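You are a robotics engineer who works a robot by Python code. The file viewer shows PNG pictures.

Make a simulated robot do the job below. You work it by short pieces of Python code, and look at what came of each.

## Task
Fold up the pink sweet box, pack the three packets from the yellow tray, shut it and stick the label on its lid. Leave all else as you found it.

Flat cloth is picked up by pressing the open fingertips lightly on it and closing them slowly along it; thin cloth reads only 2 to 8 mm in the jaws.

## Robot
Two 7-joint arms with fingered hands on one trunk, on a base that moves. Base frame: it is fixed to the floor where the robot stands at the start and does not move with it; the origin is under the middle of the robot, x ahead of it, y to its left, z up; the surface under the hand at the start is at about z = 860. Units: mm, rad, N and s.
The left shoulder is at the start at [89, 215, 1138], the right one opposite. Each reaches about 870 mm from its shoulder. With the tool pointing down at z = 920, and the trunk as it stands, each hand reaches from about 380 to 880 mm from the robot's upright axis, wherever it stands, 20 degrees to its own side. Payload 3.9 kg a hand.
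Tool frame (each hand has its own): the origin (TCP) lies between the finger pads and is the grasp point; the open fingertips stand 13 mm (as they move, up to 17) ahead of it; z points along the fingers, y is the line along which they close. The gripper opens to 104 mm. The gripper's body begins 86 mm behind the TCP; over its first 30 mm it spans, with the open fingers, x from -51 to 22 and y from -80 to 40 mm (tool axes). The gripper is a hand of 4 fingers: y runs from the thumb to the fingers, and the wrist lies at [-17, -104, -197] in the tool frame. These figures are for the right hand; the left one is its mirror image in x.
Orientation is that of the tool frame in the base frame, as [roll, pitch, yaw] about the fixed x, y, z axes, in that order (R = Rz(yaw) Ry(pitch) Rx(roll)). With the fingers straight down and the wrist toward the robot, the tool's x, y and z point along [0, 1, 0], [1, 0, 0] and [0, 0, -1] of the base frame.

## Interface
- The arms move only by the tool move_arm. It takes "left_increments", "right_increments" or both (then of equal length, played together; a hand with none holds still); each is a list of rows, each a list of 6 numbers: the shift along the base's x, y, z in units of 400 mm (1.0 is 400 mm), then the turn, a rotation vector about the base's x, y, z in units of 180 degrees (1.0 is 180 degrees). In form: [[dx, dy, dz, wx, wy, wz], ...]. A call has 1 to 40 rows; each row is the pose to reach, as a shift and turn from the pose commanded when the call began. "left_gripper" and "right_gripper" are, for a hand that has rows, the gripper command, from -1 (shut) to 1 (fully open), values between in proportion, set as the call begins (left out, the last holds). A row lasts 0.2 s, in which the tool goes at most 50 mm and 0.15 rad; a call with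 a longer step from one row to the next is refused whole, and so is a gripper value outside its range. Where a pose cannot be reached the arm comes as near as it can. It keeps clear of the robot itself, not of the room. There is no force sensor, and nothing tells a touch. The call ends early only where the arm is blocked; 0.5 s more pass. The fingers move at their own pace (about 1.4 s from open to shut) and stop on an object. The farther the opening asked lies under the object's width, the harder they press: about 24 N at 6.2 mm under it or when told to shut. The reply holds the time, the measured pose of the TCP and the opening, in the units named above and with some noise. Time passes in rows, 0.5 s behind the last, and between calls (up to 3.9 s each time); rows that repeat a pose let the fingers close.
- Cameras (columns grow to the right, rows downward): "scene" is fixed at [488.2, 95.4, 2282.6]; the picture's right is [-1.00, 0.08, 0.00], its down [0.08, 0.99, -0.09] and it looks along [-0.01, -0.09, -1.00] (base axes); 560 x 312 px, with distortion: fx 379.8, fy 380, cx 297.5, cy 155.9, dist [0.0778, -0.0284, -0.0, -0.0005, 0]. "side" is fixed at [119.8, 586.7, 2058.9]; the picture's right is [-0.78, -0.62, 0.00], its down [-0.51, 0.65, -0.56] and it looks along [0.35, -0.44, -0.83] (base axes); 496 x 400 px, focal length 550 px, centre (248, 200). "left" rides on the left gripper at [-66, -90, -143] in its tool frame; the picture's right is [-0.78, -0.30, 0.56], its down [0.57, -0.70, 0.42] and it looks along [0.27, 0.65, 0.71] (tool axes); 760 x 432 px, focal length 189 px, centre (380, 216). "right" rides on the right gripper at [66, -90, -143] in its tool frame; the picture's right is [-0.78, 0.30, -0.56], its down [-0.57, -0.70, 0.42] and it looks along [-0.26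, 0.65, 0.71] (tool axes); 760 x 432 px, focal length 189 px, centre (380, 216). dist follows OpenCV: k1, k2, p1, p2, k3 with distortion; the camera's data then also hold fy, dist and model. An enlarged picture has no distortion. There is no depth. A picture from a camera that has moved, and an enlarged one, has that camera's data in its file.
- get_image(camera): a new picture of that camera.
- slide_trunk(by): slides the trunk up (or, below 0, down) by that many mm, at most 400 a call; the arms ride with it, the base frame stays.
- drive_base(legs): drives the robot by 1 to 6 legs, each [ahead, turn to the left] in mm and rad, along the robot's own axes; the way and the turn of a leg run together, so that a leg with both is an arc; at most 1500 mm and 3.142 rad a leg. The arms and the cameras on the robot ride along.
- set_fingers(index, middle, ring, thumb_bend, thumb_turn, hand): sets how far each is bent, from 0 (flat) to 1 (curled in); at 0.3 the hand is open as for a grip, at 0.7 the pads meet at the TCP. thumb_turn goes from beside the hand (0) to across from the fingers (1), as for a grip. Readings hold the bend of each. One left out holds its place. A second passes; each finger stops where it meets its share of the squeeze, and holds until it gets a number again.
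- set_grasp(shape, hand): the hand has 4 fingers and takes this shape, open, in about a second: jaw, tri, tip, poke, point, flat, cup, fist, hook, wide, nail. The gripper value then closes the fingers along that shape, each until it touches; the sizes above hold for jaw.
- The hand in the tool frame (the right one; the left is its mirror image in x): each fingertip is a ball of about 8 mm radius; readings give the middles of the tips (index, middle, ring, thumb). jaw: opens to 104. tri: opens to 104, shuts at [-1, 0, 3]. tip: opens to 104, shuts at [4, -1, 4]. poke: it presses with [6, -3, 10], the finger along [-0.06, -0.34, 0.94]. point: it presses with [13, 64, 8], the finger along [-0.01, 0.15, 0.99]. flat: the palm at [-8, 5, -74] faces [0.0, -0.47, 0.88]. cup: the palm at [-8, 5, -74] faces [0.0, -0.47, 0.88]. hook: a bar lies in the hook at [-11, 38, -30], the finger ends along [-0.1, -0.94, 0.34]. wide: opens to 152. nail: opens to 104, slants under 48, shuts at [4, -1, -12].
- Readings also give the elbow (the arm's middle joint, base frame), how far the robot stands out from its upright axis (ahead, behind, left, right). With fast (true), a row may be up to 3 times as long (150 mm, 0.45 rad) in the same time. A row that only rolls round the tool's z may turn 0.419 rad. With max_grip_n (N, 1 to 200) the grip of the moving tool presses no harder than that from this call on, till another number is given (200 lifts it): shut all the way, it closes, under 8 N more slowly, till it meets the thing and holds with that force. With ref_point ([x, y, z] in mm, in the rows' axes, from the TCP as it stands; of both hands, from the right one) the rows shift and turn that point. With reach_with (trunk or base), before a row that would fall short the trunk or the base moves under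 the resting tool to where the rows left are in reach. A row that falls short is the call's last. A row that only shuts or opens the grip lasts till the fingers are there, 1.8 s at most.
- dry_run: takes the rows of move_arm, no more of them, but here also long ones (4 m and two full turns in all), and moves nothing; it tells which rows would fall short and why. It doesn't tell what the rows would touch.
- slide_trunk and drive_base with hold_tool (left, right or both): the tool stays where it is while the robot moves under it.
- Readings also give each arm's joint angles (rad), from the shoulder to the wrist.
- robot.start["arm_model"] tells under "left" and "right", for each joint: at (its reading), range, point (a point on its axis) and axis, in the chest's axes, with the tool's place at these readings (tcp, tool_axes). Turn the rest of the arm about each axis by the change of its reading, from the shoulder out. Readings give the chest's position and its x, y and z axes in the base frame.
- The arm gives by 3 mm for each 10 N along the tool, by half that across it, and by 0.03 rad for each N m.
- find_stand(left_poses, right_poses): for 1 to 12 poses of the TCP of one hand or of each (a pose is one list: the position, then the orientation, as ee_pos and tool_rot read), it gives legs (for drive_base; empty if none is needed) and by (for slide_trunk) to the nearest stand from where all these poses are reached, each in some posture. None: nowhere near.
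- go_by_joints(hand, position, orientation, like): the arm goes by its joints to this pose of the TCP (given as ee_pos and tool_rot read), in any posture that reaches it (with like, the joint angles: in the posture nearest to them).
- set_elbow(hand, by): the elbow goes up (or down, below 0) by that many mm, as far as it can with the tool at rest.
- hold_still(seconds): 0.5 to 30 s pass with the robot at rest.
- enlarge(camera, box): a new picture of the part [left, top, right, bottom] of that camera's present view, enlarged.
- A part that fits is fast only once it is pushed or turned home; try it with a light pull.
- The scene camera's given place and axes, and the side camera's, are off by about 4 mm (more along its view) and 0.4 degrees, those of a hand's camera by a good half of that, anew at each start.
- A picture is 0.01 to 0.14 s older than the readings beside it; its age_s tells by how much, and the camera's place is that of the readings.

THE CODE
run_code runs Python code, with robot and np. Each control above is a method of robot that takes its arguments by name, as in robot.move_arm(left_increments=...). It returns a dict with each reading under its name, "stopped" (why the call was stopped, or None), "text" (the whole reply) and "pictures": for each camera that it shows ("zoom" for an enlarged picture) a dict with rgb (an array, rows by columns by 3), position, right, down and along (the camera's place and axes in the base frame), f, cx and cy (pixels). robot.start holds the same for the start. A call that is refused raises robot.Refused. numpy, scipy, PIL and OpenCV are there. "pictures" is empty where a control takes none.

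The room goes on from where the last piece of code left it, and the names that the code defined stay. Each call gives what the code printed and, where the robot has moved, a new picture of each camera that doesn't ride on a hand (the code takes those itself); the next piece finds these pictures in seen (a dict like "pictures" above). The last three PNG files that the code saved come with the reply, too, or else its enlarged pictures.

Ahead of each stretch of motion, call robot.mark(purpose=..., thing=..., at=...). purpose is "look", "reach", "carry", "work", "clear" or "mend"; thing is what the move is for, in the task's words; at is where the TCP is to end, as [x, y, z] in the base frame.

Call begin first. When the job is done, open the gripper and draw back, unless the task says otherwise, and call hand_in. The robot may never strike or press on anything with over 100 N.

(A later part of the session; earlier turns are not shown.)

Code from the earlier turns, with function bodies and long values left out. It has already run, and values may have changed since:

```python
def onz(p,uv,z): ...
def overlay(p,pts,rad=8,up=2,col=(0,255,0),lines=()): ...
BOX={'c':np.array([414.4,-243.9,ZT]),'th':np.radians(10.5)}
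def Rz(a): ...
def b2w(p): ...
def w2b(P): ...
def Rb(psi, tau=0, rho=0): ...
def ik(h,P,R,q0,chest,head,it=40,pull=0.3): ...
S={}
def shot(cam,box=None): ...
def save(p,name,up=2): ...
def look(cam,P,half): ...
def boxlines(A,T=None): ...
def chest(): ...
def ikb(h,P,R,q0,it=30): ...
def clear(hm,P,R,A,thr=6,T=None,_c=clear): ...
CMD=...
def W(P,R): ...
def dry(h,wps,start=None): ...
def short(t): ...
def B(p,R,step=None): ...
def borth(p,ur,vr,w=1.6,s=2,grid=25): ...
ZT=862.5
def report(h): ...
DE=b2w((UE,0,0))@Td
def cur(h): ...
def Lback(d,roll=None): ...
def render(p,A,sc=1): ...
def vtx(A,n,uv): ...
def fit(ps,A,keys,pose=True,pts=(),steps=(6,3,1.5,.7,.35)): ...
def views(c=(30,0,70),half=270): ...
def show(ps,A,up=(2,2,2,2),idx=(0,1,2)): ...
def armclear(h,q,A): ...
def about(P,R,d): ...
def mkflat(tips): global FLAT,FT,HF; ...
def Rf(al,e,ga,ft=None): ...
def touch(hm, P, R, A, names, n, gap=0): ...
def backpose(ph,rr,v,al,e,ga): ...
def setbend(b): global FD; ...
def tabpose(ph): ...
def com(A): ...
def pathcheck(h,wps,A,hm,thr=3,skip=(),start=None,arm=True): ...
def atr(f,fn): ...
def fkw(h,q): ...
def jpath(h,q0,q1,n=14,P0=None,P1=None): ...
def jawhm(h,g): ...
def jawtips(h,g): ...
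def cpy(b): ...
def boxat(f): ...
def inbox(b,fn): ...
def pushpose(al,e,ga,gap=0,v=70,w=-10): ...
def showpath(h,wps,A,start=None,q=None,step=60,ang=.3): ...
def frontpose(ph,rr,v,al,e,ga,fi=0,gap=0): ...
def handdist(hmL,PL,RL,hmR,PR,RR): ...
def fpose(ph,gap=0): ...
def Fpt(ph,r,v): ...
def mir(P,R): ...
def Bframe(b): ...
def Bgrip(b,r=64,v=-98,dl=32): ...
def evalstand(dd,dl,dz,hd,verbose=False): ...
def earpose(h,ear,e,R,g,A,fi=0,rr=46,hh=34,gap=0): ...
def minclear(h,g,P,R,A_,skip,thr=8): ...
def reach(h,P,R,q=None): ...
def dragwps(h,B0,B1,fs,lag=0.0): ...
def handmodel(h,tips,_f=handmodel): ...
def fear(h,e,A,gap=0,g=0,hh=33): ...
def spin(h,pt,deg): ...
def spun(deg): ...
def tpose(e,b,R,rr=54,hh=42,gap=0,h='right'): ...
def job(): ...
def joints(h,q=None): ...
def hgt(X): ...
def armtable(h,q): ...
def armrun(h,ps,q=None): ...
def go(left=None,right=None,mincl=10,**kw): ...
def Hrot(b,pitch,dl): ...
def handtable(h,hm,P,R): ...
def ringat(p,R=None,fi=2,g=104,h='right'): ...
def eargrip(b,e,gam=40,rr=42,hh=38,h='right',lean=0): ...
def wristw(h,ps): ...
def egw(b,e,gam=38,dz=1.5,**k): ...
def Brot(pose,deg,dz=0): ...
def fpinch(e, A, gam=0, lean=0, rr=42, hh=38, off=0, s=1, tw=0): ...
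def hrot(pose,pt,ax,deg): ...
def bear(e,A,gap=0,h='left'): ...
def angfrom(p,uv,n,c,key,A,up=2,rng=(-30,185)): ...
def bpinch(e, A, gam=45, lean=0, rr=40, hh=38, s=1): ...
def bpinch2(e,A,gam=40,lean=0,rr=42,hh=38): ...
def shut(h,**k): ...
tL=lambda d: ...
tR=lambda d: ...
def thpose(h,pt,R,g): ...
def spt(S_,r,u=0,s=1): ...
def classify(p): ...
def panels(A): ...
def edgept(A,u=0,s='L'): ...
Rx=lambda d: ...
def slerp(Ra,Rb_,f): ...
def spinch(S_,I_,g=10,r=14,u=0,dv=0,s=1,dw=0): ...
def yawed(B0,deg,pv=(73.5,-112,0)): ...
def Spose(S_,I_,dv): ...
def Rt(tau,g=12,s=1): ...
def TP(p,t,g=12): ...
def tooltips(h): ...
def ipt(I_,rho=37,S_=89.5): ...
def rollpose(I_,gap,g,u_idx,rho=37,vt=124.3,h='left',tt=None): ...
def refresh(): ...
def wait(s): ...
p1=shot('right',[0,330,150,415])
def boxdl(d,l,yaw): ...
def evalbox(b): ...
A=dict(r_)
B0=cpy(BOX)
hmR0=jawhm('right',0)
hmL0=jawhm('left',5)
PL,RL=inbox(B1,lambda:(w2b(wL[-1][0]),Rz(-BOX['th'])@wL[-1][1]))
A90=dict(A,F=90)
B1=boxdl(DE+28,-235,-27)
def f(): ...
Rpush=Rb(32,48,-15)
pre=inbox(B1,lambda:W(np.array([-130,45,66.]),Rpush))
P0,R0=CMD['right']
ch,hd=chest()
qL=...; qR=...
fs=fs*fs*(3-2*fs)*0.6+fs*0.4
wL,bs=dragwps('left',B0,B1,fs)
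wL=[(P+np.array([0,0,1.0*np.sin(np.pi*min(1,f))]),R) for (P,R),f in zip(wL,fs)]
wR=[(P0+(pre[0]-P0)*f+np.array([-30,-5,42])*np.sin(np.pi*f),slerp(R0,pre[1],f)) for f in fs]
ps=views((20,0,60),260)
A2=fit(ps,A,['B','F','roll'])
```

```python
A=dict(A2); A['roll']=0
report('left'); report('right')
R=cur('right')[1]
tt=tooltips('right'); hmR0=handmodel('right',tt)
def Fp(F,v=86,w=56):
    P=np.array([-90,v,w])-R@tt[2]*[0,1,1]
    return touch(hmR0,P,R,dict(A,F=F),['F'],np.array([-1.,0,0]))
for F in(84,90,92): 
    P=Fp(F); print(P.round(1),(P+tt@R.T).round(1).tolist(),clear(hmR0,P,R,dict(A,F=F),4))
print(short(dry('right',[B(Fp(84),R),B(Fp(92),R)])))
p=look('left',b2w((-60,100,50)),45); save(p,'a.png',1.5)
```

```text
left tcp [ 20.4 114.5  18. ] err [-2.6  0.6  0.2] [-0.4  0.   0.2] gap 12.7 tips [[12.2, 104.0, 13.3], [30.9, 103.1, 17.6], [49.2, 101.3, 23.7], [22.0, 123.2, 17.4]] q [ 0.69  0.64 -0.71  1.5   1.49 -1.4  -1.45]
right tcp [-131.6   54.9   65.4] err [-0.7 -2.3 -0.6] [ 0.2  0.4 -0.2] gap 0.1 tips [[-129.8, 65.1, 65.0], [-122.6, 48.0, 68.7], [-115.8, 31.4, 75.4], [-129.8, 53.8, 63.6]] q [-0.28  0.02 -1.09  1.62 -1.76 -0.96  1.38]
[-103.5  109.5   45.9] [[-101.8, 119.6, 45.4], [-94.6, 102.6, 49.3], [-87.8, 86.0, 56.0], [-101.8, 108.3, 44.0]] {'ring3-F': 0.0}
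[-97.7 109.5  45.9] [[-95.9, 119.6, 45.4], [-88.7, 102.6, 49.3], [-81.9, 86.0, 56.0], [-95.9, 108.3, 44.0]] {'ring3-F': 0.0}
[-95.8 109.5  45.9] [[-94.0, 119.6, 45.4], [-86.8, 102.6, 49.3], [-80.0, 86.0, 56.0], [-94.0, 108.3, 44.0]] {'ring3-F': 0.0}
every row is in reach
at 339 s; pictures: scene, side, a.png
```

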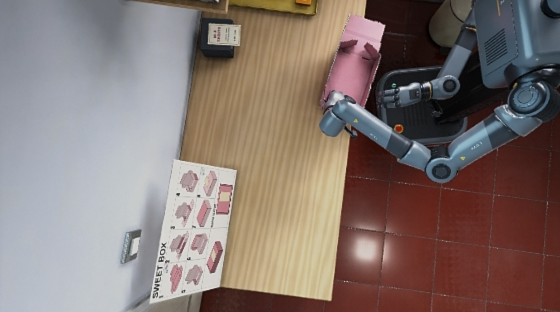

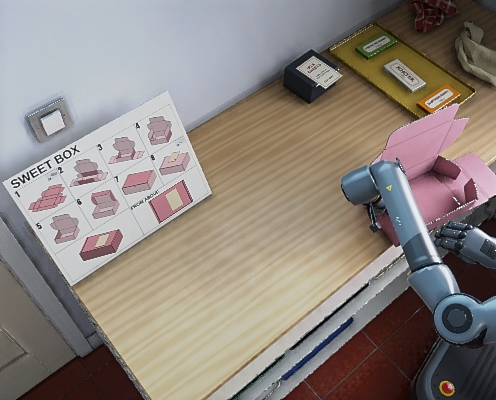

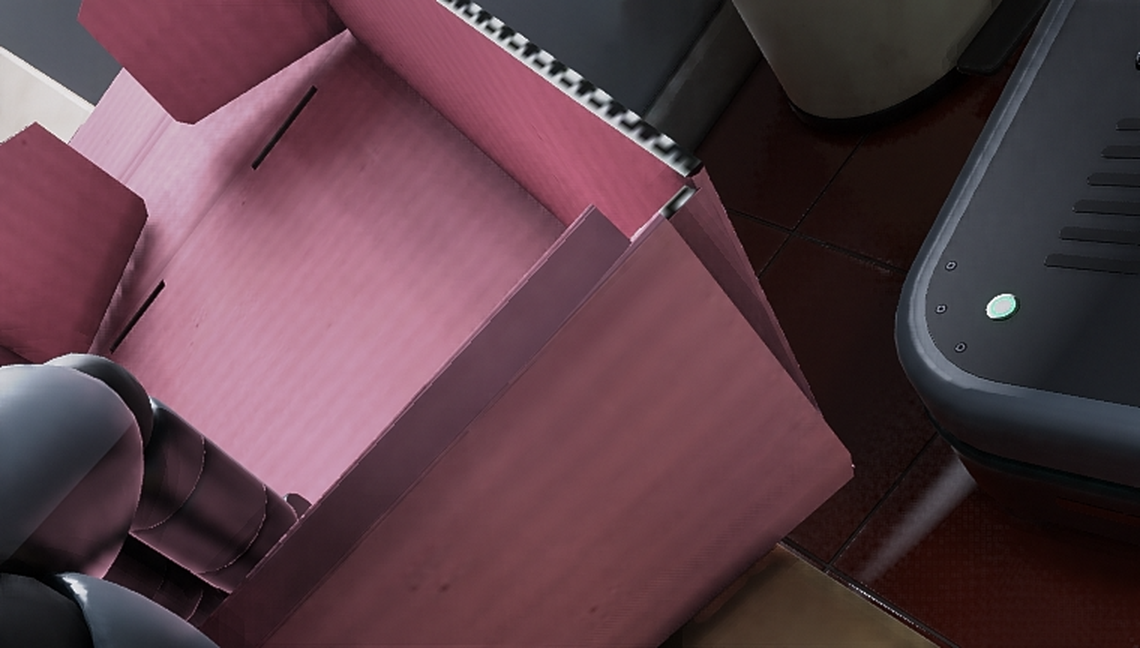

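```python
off=np.array([0.7,2.3,0.6])
w=[B(Fp(76,94)+off,R,25),B(Fp(84,94)+off,R,4),B(Fp(92.5,94)+off,R,2)]
robot.mark(purpose='work',thing='front wall of the pink sweet box',at=list(w[-1][0]))
go(right=w,hold=1); report('left')
p=look('left',b2w((-60,100,50)),45); save(p,'a.png',1.5)
p=shot('left'); overlay(p,[],up=2,lines=boxlines(dict(A,F=90))).save('b.png')
```

```text
right arm over table 503 margin 0.3
t 341.1 rows 12
right tcp [-98.1 118.6  48. ] err [-3.5 -1.2  1.5] [ 0.1  0.1 -0.2] gap 0.1 tips [[-96.3, 128.7, 47.5], [-89.1, 111.7, 51.3], [-85.7, 93.9, 57.3], [-96.3, 117.5, 46.1]] q [ 0.17 -0.02 -1.24  1.34 -1.4  -1.2   1.44]
left tcp [ 21.7 114.9  17.6] err [-1.2  1.  -0.2] [-0.3 -0.   0.3] gap 11.9 tips [[13.5, 104.4, 12.9], [32.3, 103.5, 17.2], [50.7, 102.6, 23.7], [23.6, 123.9, 15.7]] q [ 0.69  0.64 -0.71  1.49  1.49 -1.39 -1.45]
at 342 s; pictures: scene, side, a.png, b.png
```

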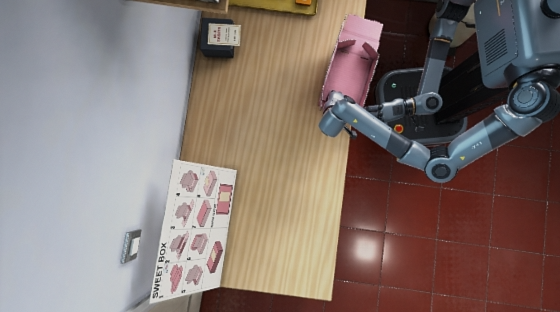

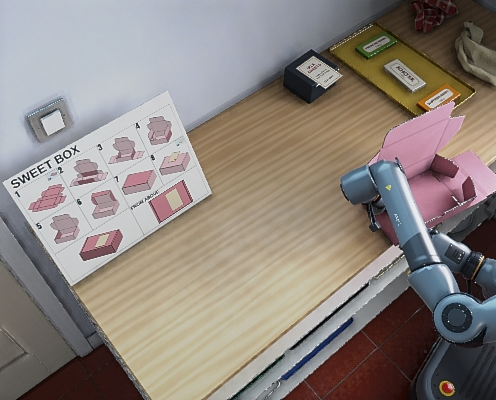

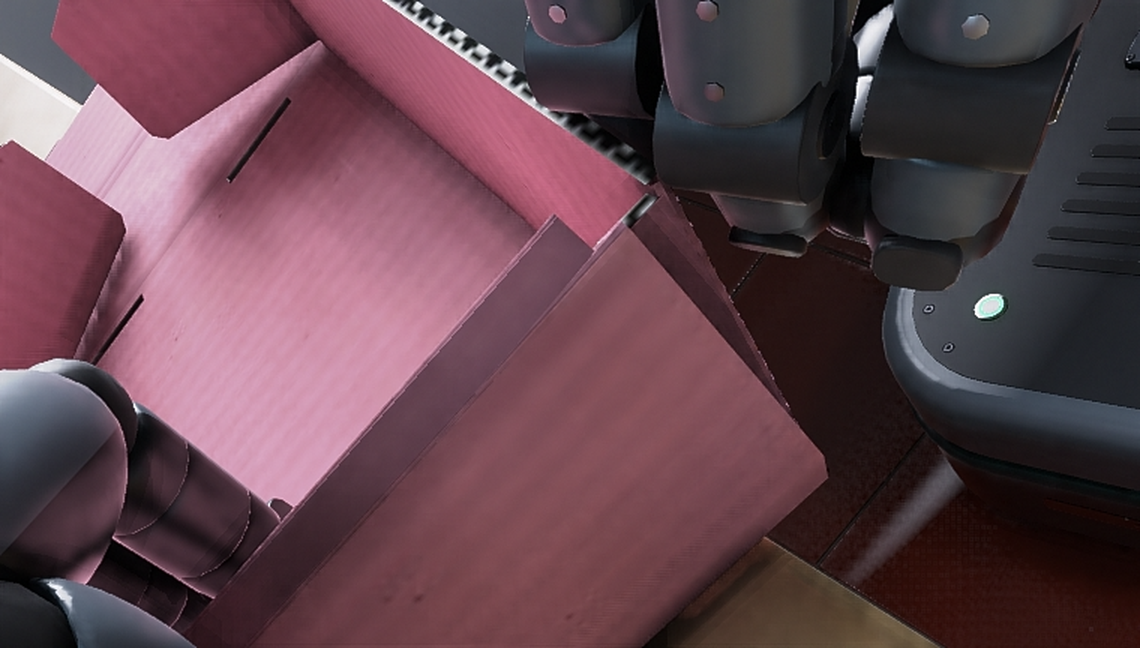

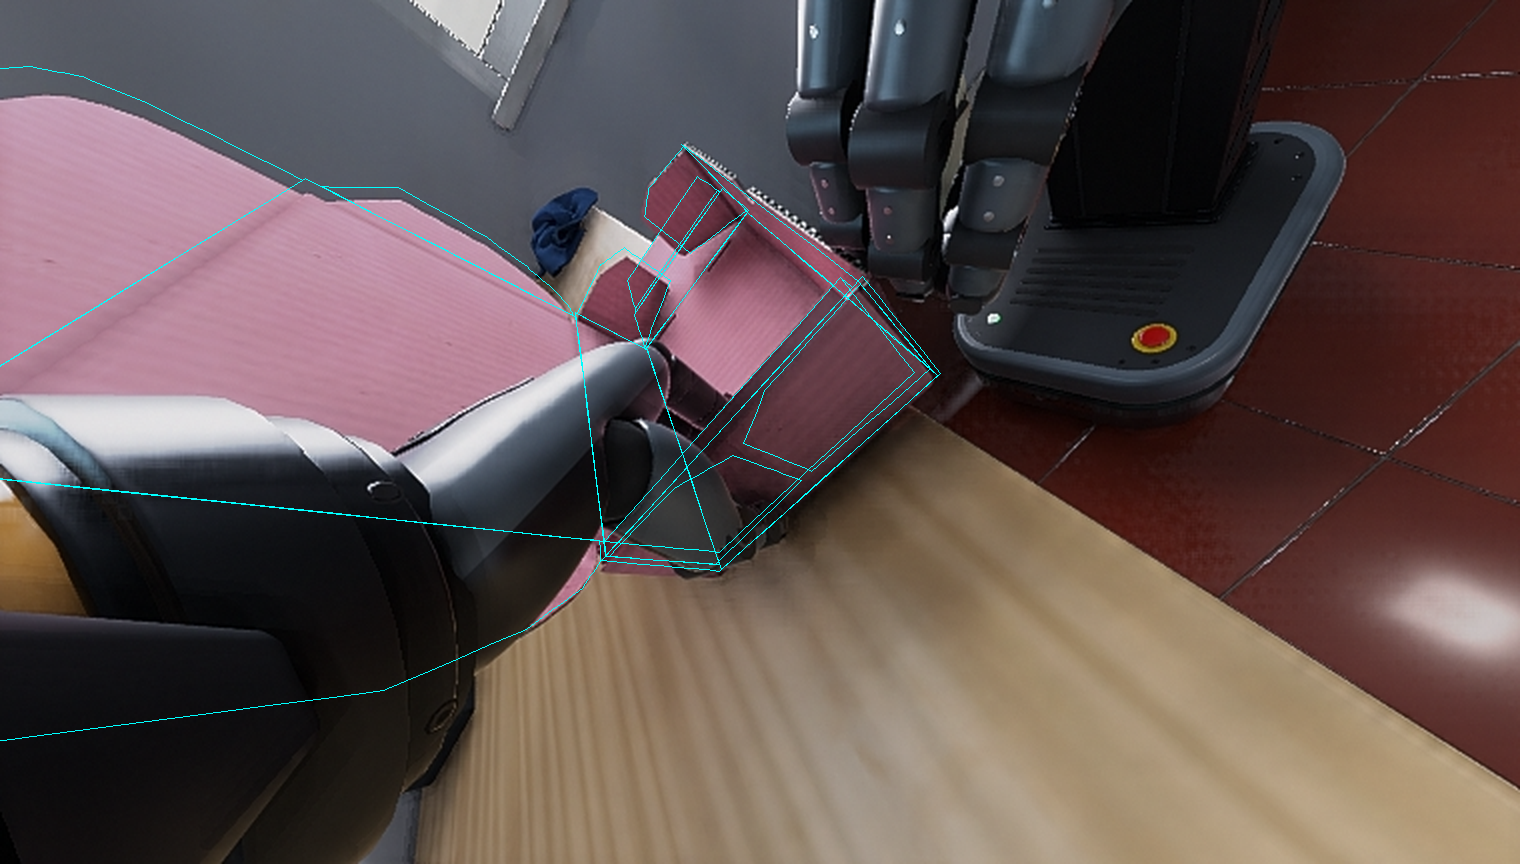

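```python
Bx={'c':np.array([210.1,-386.36,862.5]),'th':0.07203846}
def f():
    for n,uv,w in(('corner main/tab',(986,652),2),('tab tip',(778,752),2),('main edge',(1519,856),2),('tab edge',(0,492),2),('bar top far',(825,661),3),('bar base',(818,688),2),('bar base2',(768,707),2),('bar edge',(0,440),2),('bar mid',(0,425),3),('bar far',(0,360),3)):
        print(n,w2b(onz(p1,np.array(uv)/2,ZT+w)).round(1))
    print(w2b(p1['position']).round())
inbox(Bx,f)
ps=views((20,0,60),260)
A2=fit(ps,A,['B','F','pitch','SL']); 
show(ps,A2,idx=(0,2,3))
```

```text
corner main/tab [ -25.3 -253.5    2. ]
tab tip [ -27.2 -256.4    2. ]
main edge [  -3.6 -253.4    2. ]
tab edge [ -46.7 -256.5    2. ]
bar top far [ -29.3 -254.5    3. ]
bar base [ -28.1 -255.2    2. ]
bar base2 [ -28.6 -255.8    2. ]
bar edge [ -47.9 -255.8    2. ]
bar mid [ -48.6 -255.5    3. ]
bar far [ -50.  -254.6    3. ]
[ -92. -238.  103.]
{'B': 90.0, 'lid': 0.0, 'wL': 17, 'wR': 0, 'tuck': 0, 'SL': 94.0, 'SR': 0, 'F': 82.4, 'eFL': 92, 'eFR': 56, 'eBR': 55, 'eBL': 92, 'IL': 180, 'roll': 0, 'pitch': 0.0} shift [8.3 0.6 0. ] dth 0.32 edge u -39.9
at 344 s; pictures: a.png, b.png, c.png
```

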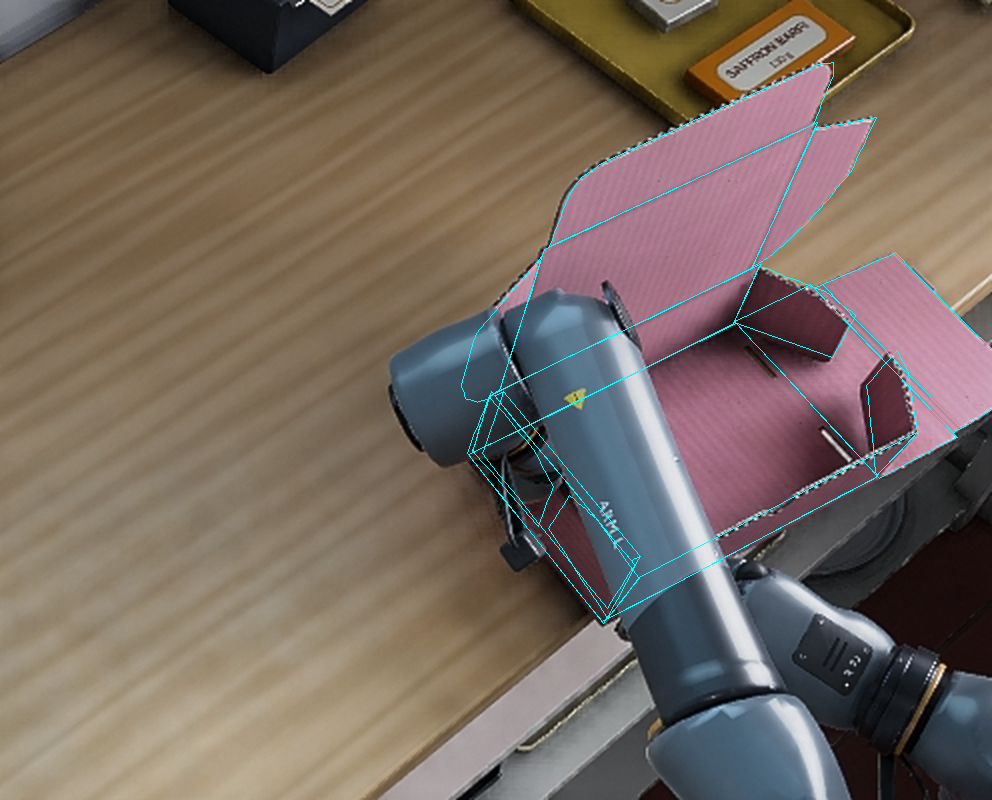

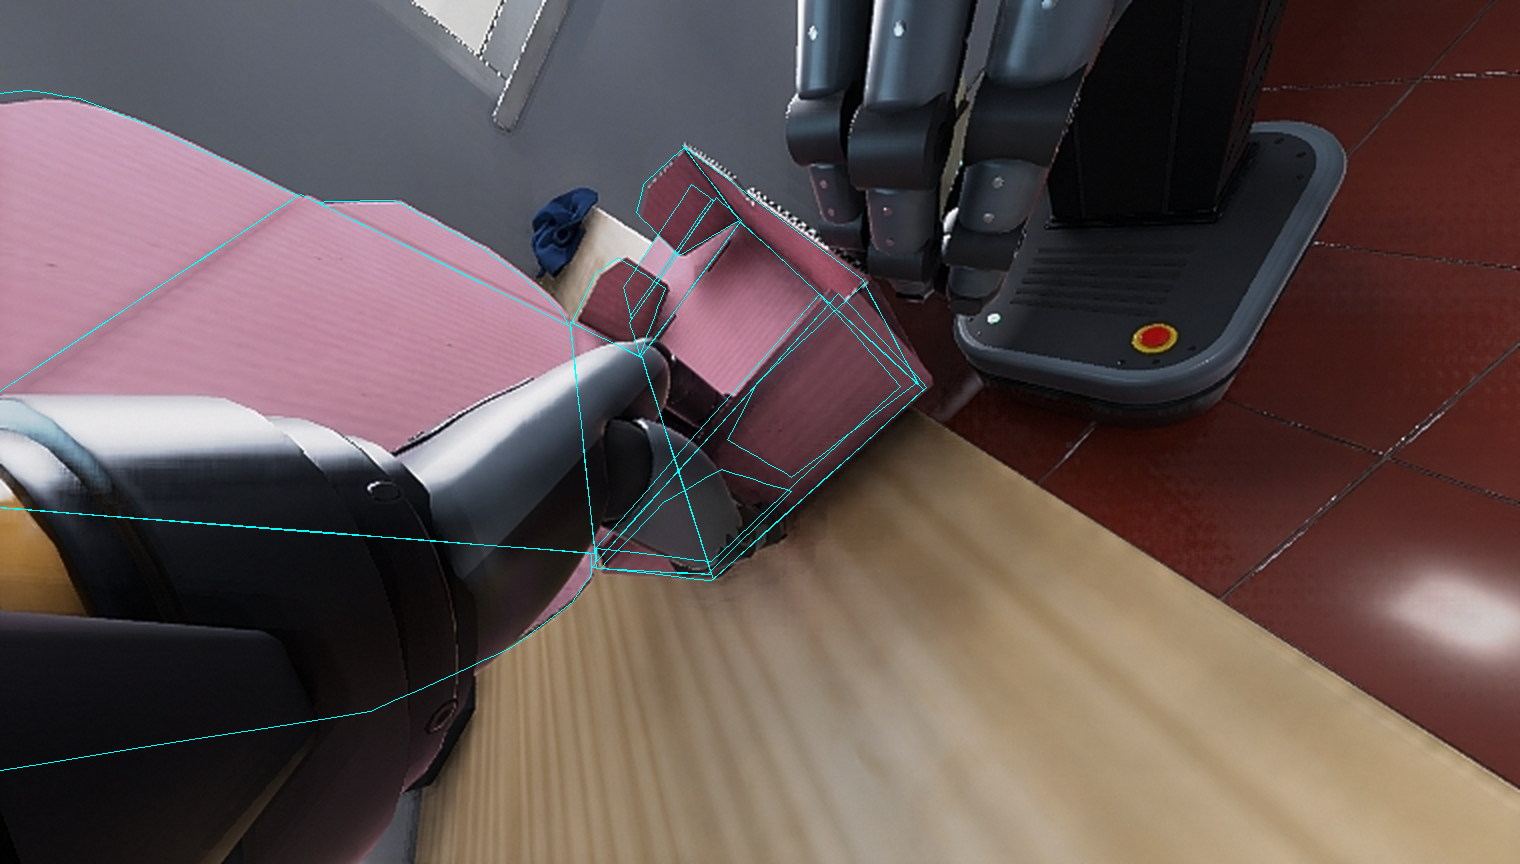

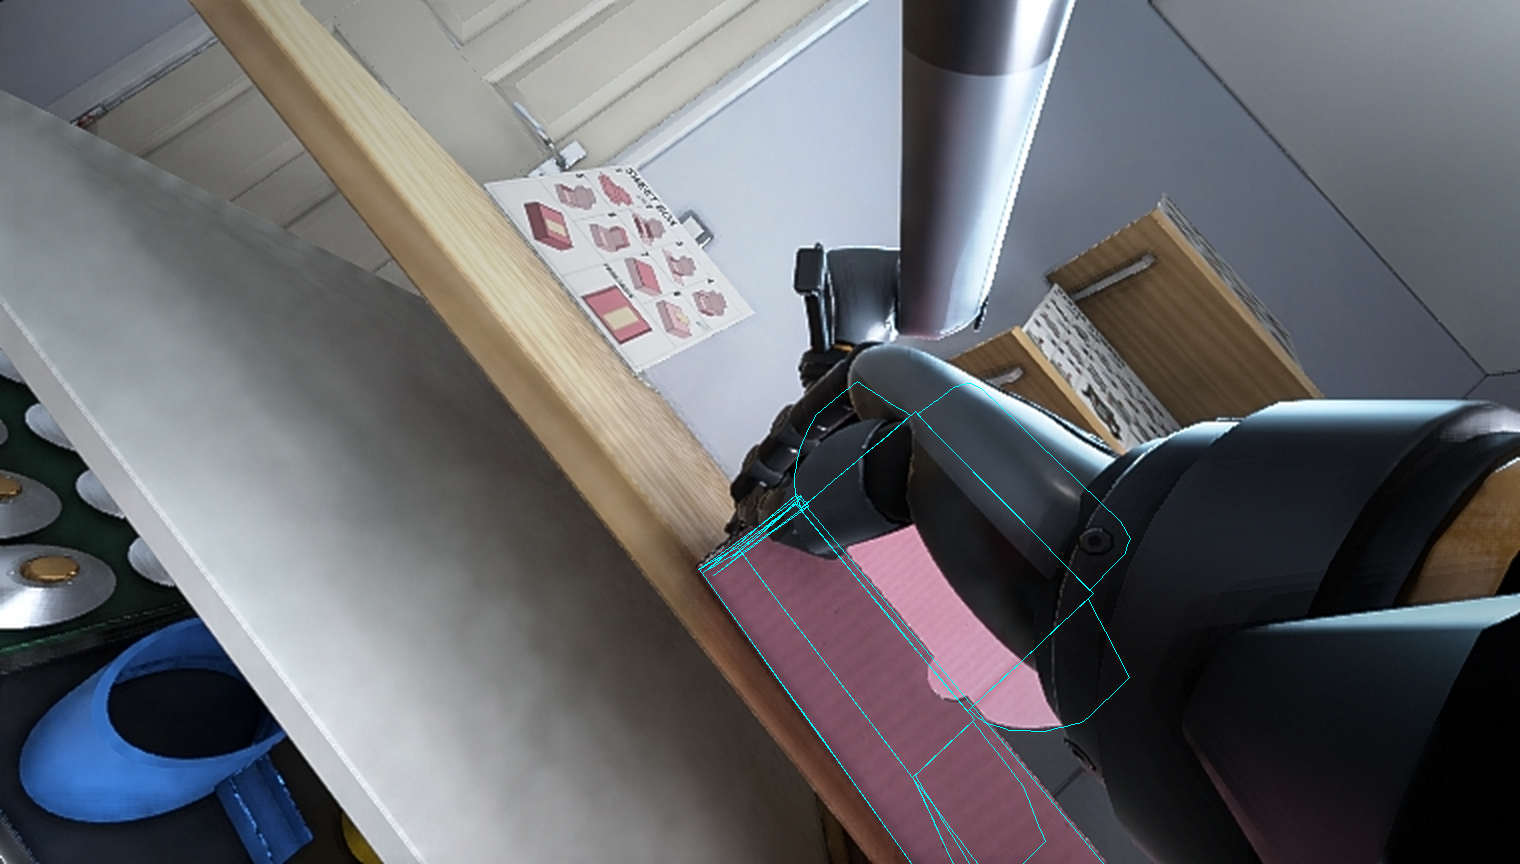

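```python
A=dict(A2,SL=91.5)
P,R=cur('left')
robot.mark(purpose='work',thing='left inner wall of the pink sweet box',at=list(b2w(P+[0,0,-6])))
go(left=[B(P+[0,0,-3],R,3)],hold=0)
go(left=[B(P+[0,0,-6],R,1.5)],lg=0,max_grip_n=6,hold=2); report('right')
p=look('left',b2w((-60,100,50)),45); save(p,'a.png',1.5)
p=shot('left'); overlay(p,[],up=2,lines=boxlines(dict(A,F=90))).save('b.png')
```

```text
left arm over table 136 margin 0.64
t 344.5 rows 1
left tcp [ 13.7 114.1  16.7] err [-1.5  0.9  1.9] [-0.4 -0.2  0.3] gap 8.1 tips [[6.1, 103.6, 11.9], [24.0, 103.3, 17.1], [41.6, 100.9, 21.4], [15.6, 123.1, 14.8]] q [ 0.69  0.64 -0.71  1.49  1.49 -1.39 -1.45]
left arm over table 133 margin 0.64
t 345.9 rows 4
left tcp [ 14.3 113.9  16.4] err [-0.9  0.7  4.6] [-0.6 -0.2  0.3] gap 9.8 tips [[5.6, 101.9, 10.7], [24.9, 101.9, 15.1], [42.6, 99.5, 20.1], [16.8, 124.9, 15.4]] q [ 0.69  0.64 -0.71  1.48  1.48 -1.39 -1.46]
right tcp [-105.8  119.1   47.2] err [-3.6 -0.7  0.7] [ 0.1  0.2 -0.2] gap 0.1 tips [[-104.0, 129.2, 46.7], [-96.9, 112.1, 50.5], [-93.3, 94.7, 55.7], [-104.1, 117.9, 45.3]] q [ 0.17 -0.02 -1.24  1.34 -1.39 -1.2   1.45]
at 347 s; pictures: scene, side, a.png, b.png
```

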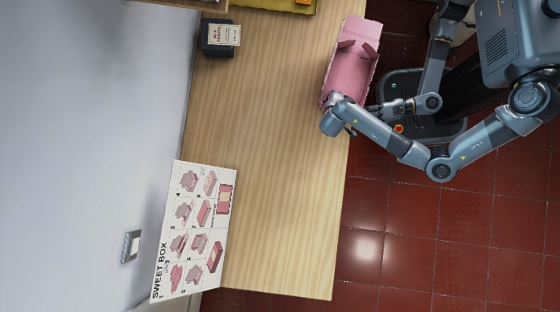

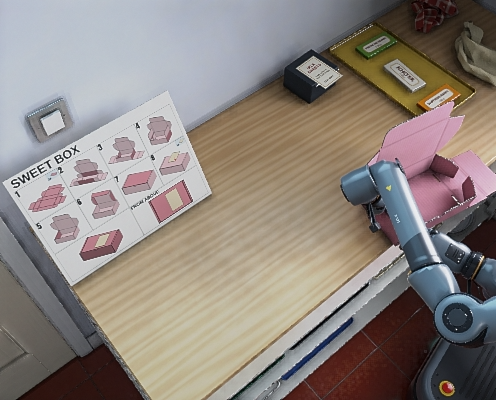

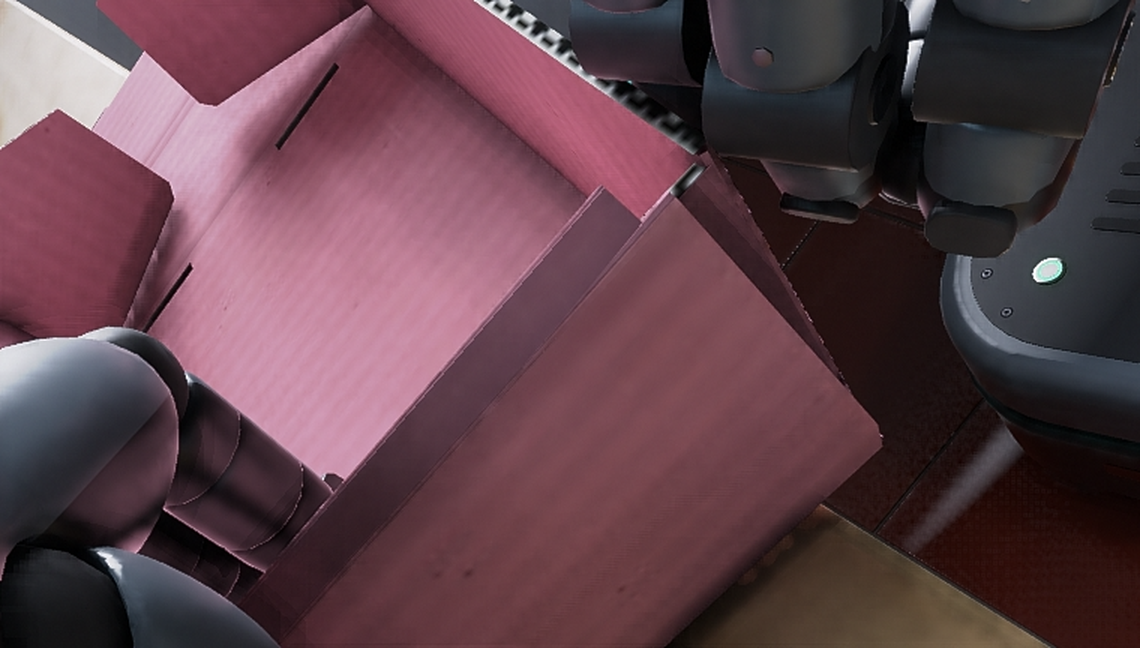

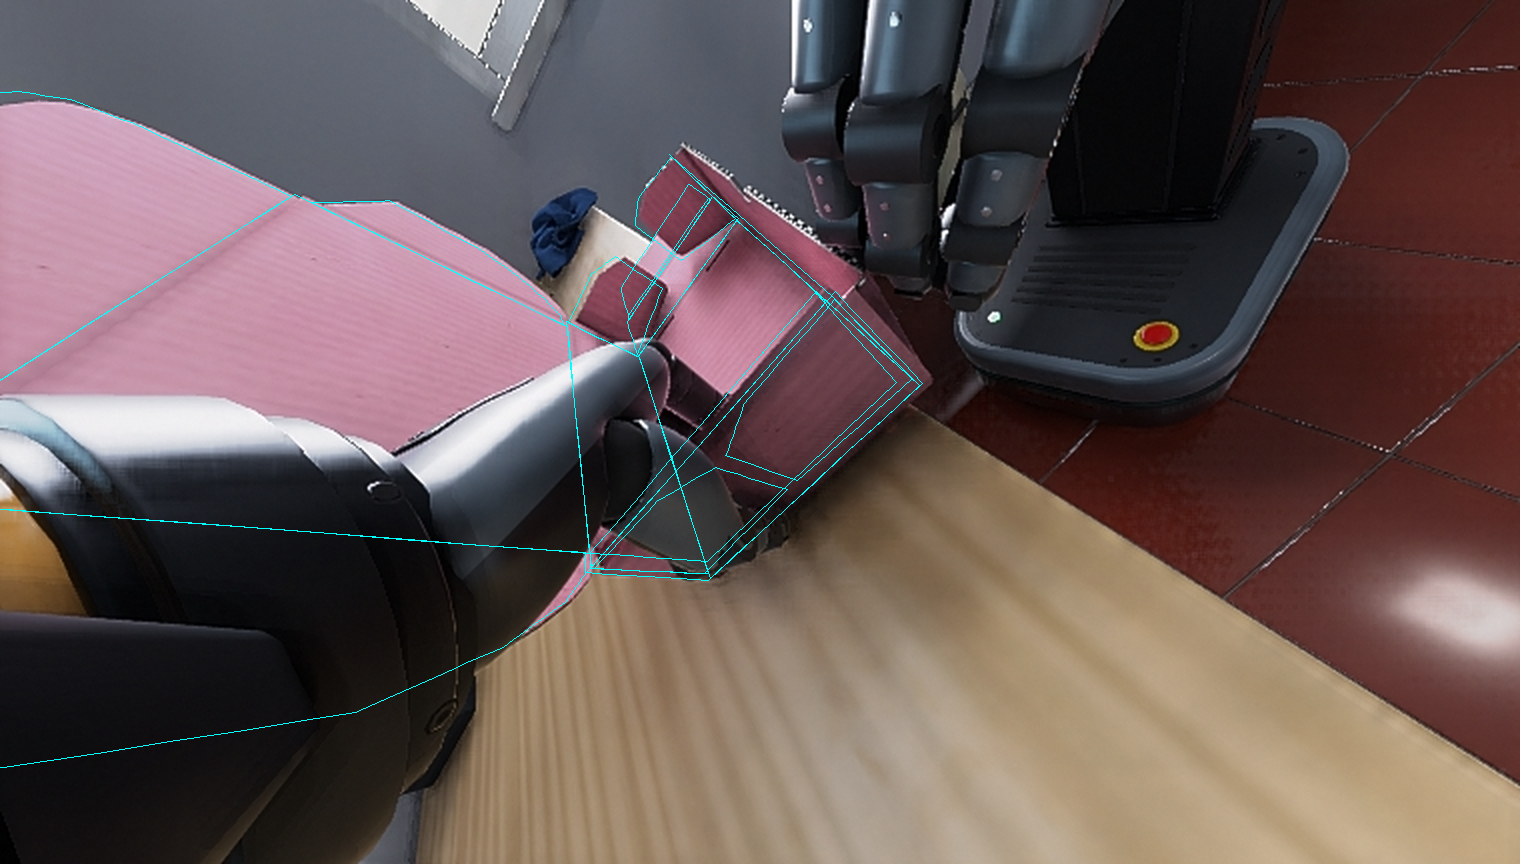

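```python
def zl(name='a.png',c=(-66,105,55),half=40):
    p=look('left',b2w(c),half); save(p,name,1.5); return p
P,R=cur('right')
robot.mark(purpose='work',thing='front wall of the pink sweet box',at=list(b2w(P+[5,0,0])))
go(right=[B(P+[5,0,0],R,2)],hold=1); report('left')
pz=zl()
```

```text
right arm over table 503 margin 0.38
t 347.6 rows 4
right tcp [-102.   118.7   47.4] err [-4.7 -1.1  0.9] [ 0.2  0.2 -0.3] gap 0.1 tips [[-100.2, 128.8, 46.9], [-93.1, 111.7, 50.7], [-89.7, 93.4, 56.5], [-100.2, 117.5, 45.5]] q [ 0.17 -0.02 -1.23  1.34 -1.39 -1.2   1.45]
left tcp [ 14.8 114.   15.1] err [-0.4  0.8  3.3] [-0.6 -0.2  0.3] gap 8.5 tips [[6.1, 102.1, 9.4], [24.7, 102.1, 13.1], [43.1, 99.6, 18.9], [17.4, 125.0, 14.1]] q [ 0.69  0.64 -0.71  1.48  1.48 -1.39 -1.46]
at 348 s; pictures: scene, side, a.png
```

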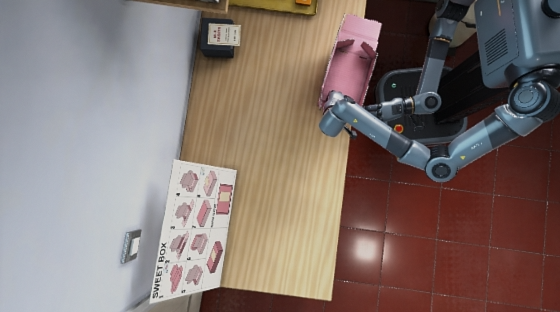

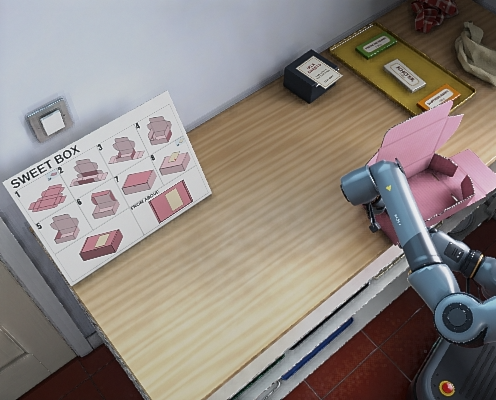

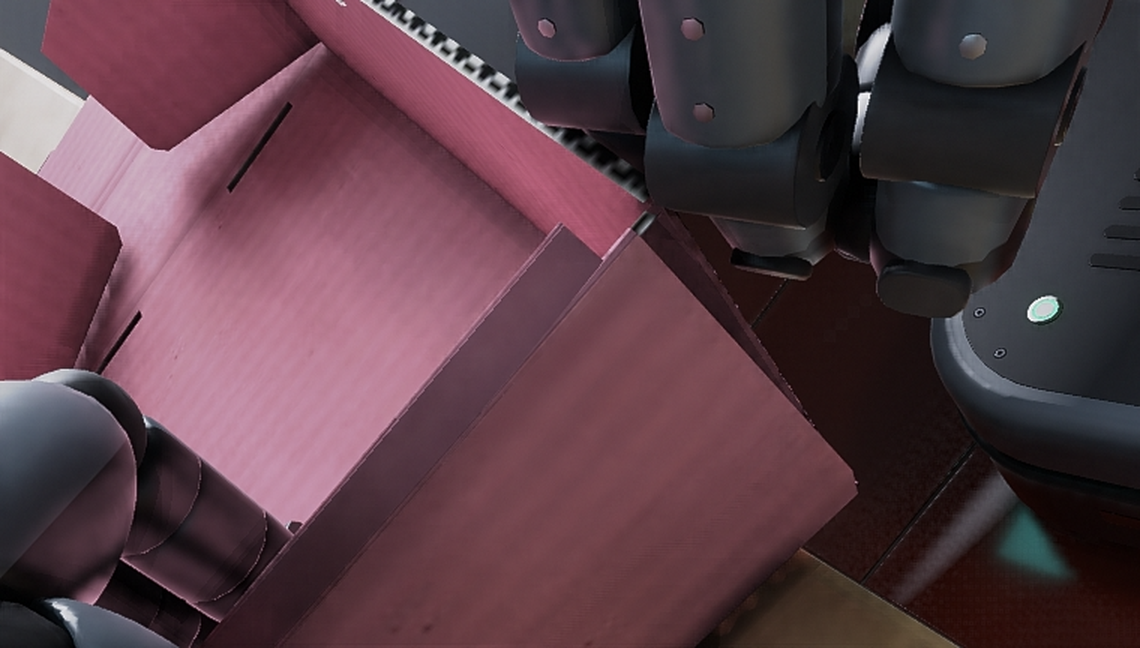

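```python
for n,uv,w in(('outer front bottom',(857,484),2),('outer front top',(632,232),70),('strip in front',(561,225),73),('strip out front',(603,258),71),('strip in far',(230,615),73),('strip out far',(300,625),71),('F top left',(650,207),68.5),('slot a',(290,104),2),('slot b',(230,190),2),('slot c',(138,313),2),('base FR corner',(322,44),2)):
    print(n,w2b(onz(pz,np.array(uv)/1.5,ZT+w)).round(1))
print(w2b(pz['position']).round(), S['left_bend'],S['right_bend'])
p=look('side',b2w((0,-100,0)),130); im=borth(p,(-100,100),(-270,0),w=2,s=4); im.save('b.png')
p=look('scene',b2w((0,-130,0)),150); im=borth(p,(-100,100),(-270,0),w=2,s=4); im.save('c.png')
```

```text
outer front bottom [-77.  116.9   2. ]
outer front top [-77.1 117.9  70. ]
strip in front [-72.9 112.2  73. ]
strip out front [-73.3 118.4  71. ]
strip in far [-14.  113.2  73. ]
strip out far [-21.2 121.7  71. ]
F top left [-80.2 115.8  68.5]
slot a [ -53.9 -102.6    2. ]
slot b [ -24.3 -101.2    2. ]
slot c [  23.1 -102.4    2. ]
base FR corner [ -71.7 -108.5    2. ]
[-68. 206. 150.] [0.67, 0.68, 0.68, 0.67, 1.0] [0.7, 0.71, 0.72, 0.7, 1.0]
at 352 s; pictures: b.png, c.png
```

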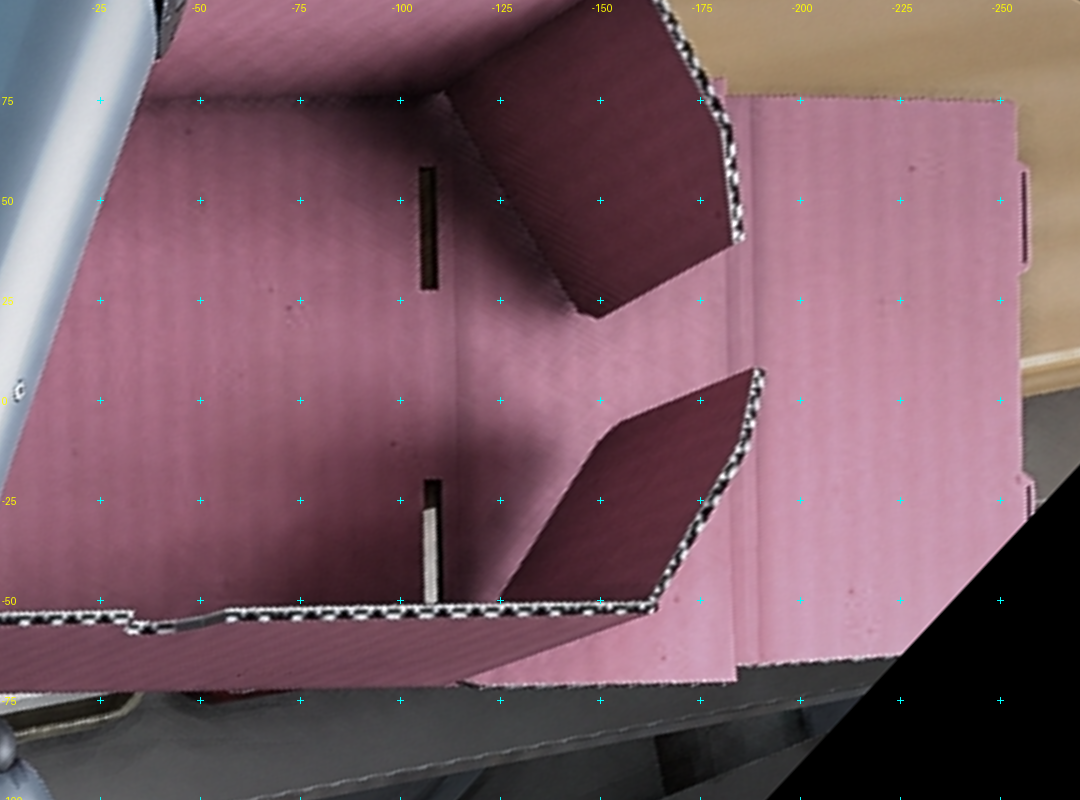

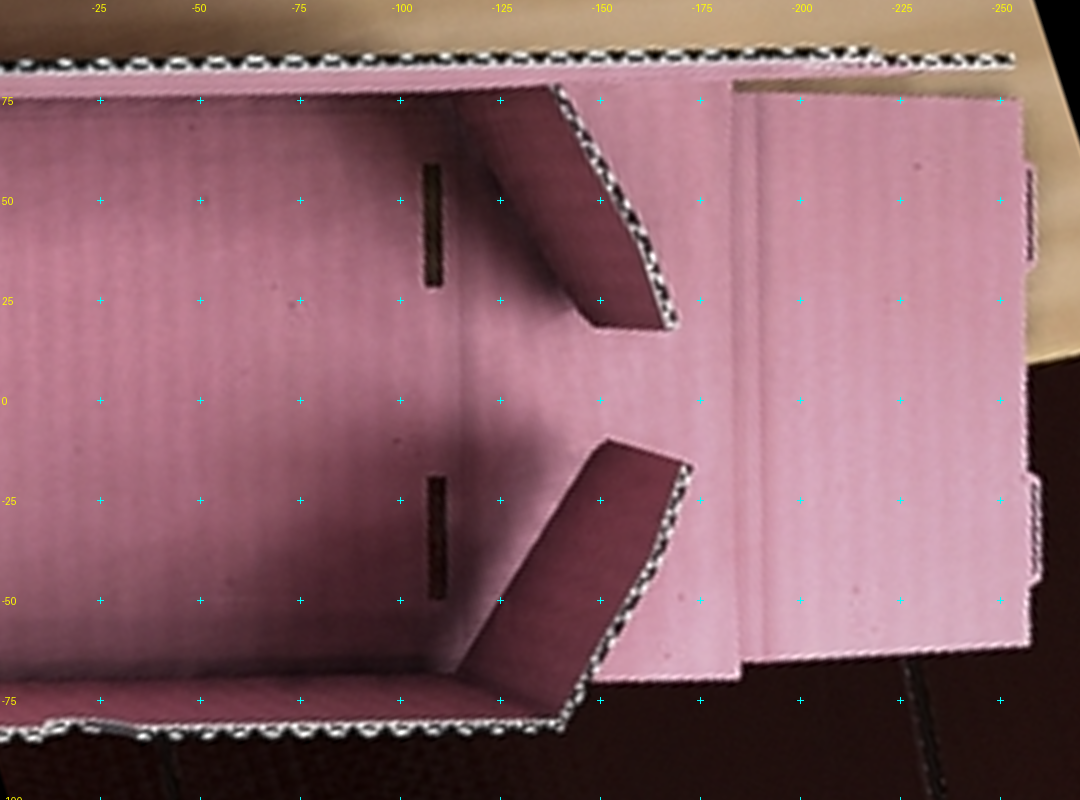

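```python
P,R=cur('right'); Rc=Rz(np.radians(8))@R
tt=jawtips('right',25); print(((tt-tt[3])@Rc.T).round(1))
Pc=np.array([-86.3,106.5,54.5])-Rc@tt[3]+np.array([0.7,1.8,0])
print(Pc.round(1),(Pc+tt@Rc.T).round(1))
hm=jawhm('right',25)
w=[B(P+[-14,0,3],R,8),B(Pc+[-14,0,10],Rc,12),B(Pc+[-3,0,7],Rc,8)]
pathcheck('right',w,dict(A,F=83),hm,thr=5)
print(clear(hm,Pc,Rc,dict(A,F=88),5),handdist(jawhm('left',8),*cur('left'),hm,Pc,Rc))
```

```text
[[14.4 29.8 26.8]
 [25.1 14.7 31.7]
 [34.1 -2.3 39.4]
 [ 0.   0.   0. ]]
[-78.4 119.1  71.6] [[-71.2 138.1  81.3]
 [-60.5 123.   86.2]
 [-51.5 106.   93.9]
 [-85.6 108.3  54.5]]
right clear: {'middle3-F': (1.9, 0.0), 'ring3-F': (-5.2, 0.0), 'middle3-eFL': (1.9, 0.0), 'ring3-eFL': (1.3, 0.0), 'ring3-SL': (2.8, 0.0), 'ring3-stL': (0.7, 0.0), 'ring3-IL': (0.7, 0.0), 'th3-F': (-1.5, 1.0), 'th3-eFL': (-0.6, 1.0)} | every row is in reach
{'th3-F': 1.1, 'th3-eFL': 1.8, 'th3-SL': 2.7} (22, 'palm', 'ring3')
at 354 s; pictures: scene, side
```

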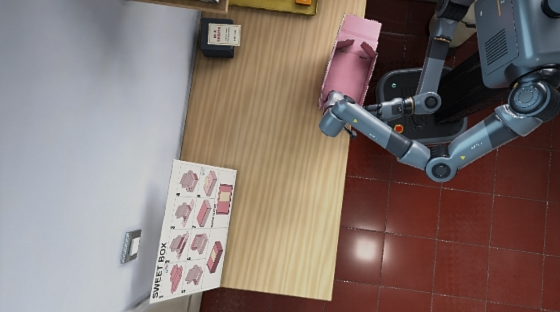

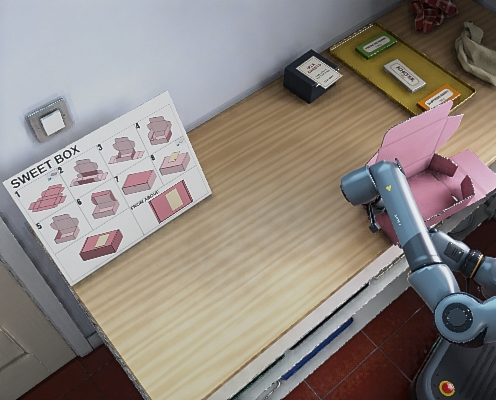

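```python
for dy in(-10,-5,0):
    for g in(14,18,22):
        Rc=Rz(np.radians(dy))@R; tt=jawtips('right',g); print(dy,g,((tt-tt[3])@Rc.T)[:3].round(1).tolist())
```

```text
-10 14 [[16.6, 19.1, 19.3], [22.0, 1.9, 24.1], [24.9, -16.5, 31.7]]
-10 18 [[18.9, 20.8, 22.1], [24.3, 3.5, 26.8], [27.4, -15.1, 34.5]]
-10 22 [[21.2, 22.6, 24.8], [26.7, 5.0, 29.6], [29.9, -13.7, 37.3]]
-5 14 [[14.9, 20.5, 19.3], [21.8, 3.8, 24.1], [26.3, -14.2, 31.7]]
-5 18 [[17.0, 22.4, 22.1], [23.9, 5.6, 26.8], [28.6, -12.7, 34.5]]
-5 22 [[19.1, 24.3, 24.8], [26.1, 7.3, 29.6], [30.9, -11.1, 37.3]]
0 14 [[13.0, 21.7, 19.3], [21.3, 5.7, 24.1], [27.4, -11.9, 31.7]]
0 18 [[15.0, 23.8, 22.1], [23.4, 7.6, 26.8], [29.6, -10.1, 34.5]]
0 22 [[17.0, 25.9, 24.8], [25.4, 9.6, 29.6], [31.8, -8.4, 37.3]]
at 354 s; pictures: none, as the robot has not moved
```

```python
Rc=R; tt=jawtips('right',16)
Pc=np.array([-64,113,77.0])-Rc@tt[1]+np.array([0.7,1.6,0])
print(Pc.round(1),(Pc+tt@Rc.T).round(1))
hm=jawhm('right',16)
w=[B(P+[-20,0,2],R,8),B(Pc+[-18,0,8],Rc,10),B(Pc+[-5,0,7],Rc,7)]
pathcheck('right',w[1:],dict(A,F=83),hm,thr=5,start=w[0][:2])
robot.mark(purpose='reach',thing='top strip of the left wall of the pink sweet box',at=list(w[-1][0]))
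go(right=w[:1]); 
go(right=w[1:],rg=16,max_grip_n=200)
pz=zl()
p=look('right',b2w((-70,110,50)),50); save(p,'b.png',1.5)
```

```text
[-79.3 115.5  65.5] [[-71.6 130.7  72.2]
 [-63.3 114.6  77. ]
 [-57.1  96.9  84.7]
 [-85.7 107.9  51.5]]
right clear: {'ring3-F': (1.9, 0.0), 'middle3-F': (3.2, 0.2), 'middle3-eFL': (4.0, 0.2), 'th3-F': (0.9, 1.0), 'th3-eFL': (1.7, 1.0)} | every row is in reach
right arm over table 504 margin 0.38
t 357.8 rows 3
right tcp [-118.3  118.5   50.1] err [-1.  -1.2  1.6] [ 0.2  0.4 -0.2] gap 0.1 tips [[-116.5, 128.6, 49.6], [-109.4, 111.5, 53.4], [-102.4, 94.2, 60.5], [-116.5, 117.3, 48.2]] q [ 0.17 -0.03 -1.27  1.35 -1.38 -1.23  1.44]
right arm over table 511 margin 0.38
t 359.6 rows 6
right tcp [-84.9 114.2  73. ] err [-0.6 -1.3  0.5] [0.1 0.4 0. ] gap 13.8 tips [[-78.0, 129.8, 80.1], [-68.9, 113.2, 84.6], [-63.1, 95.4, 91.5], [-91.6, 106.1, 58.4]] q [ 0.21  0.02 -1.22  1.44 -1.31 -1.2   1.37]
at 360 s; pictures: scene, side, a.png, b.png
```

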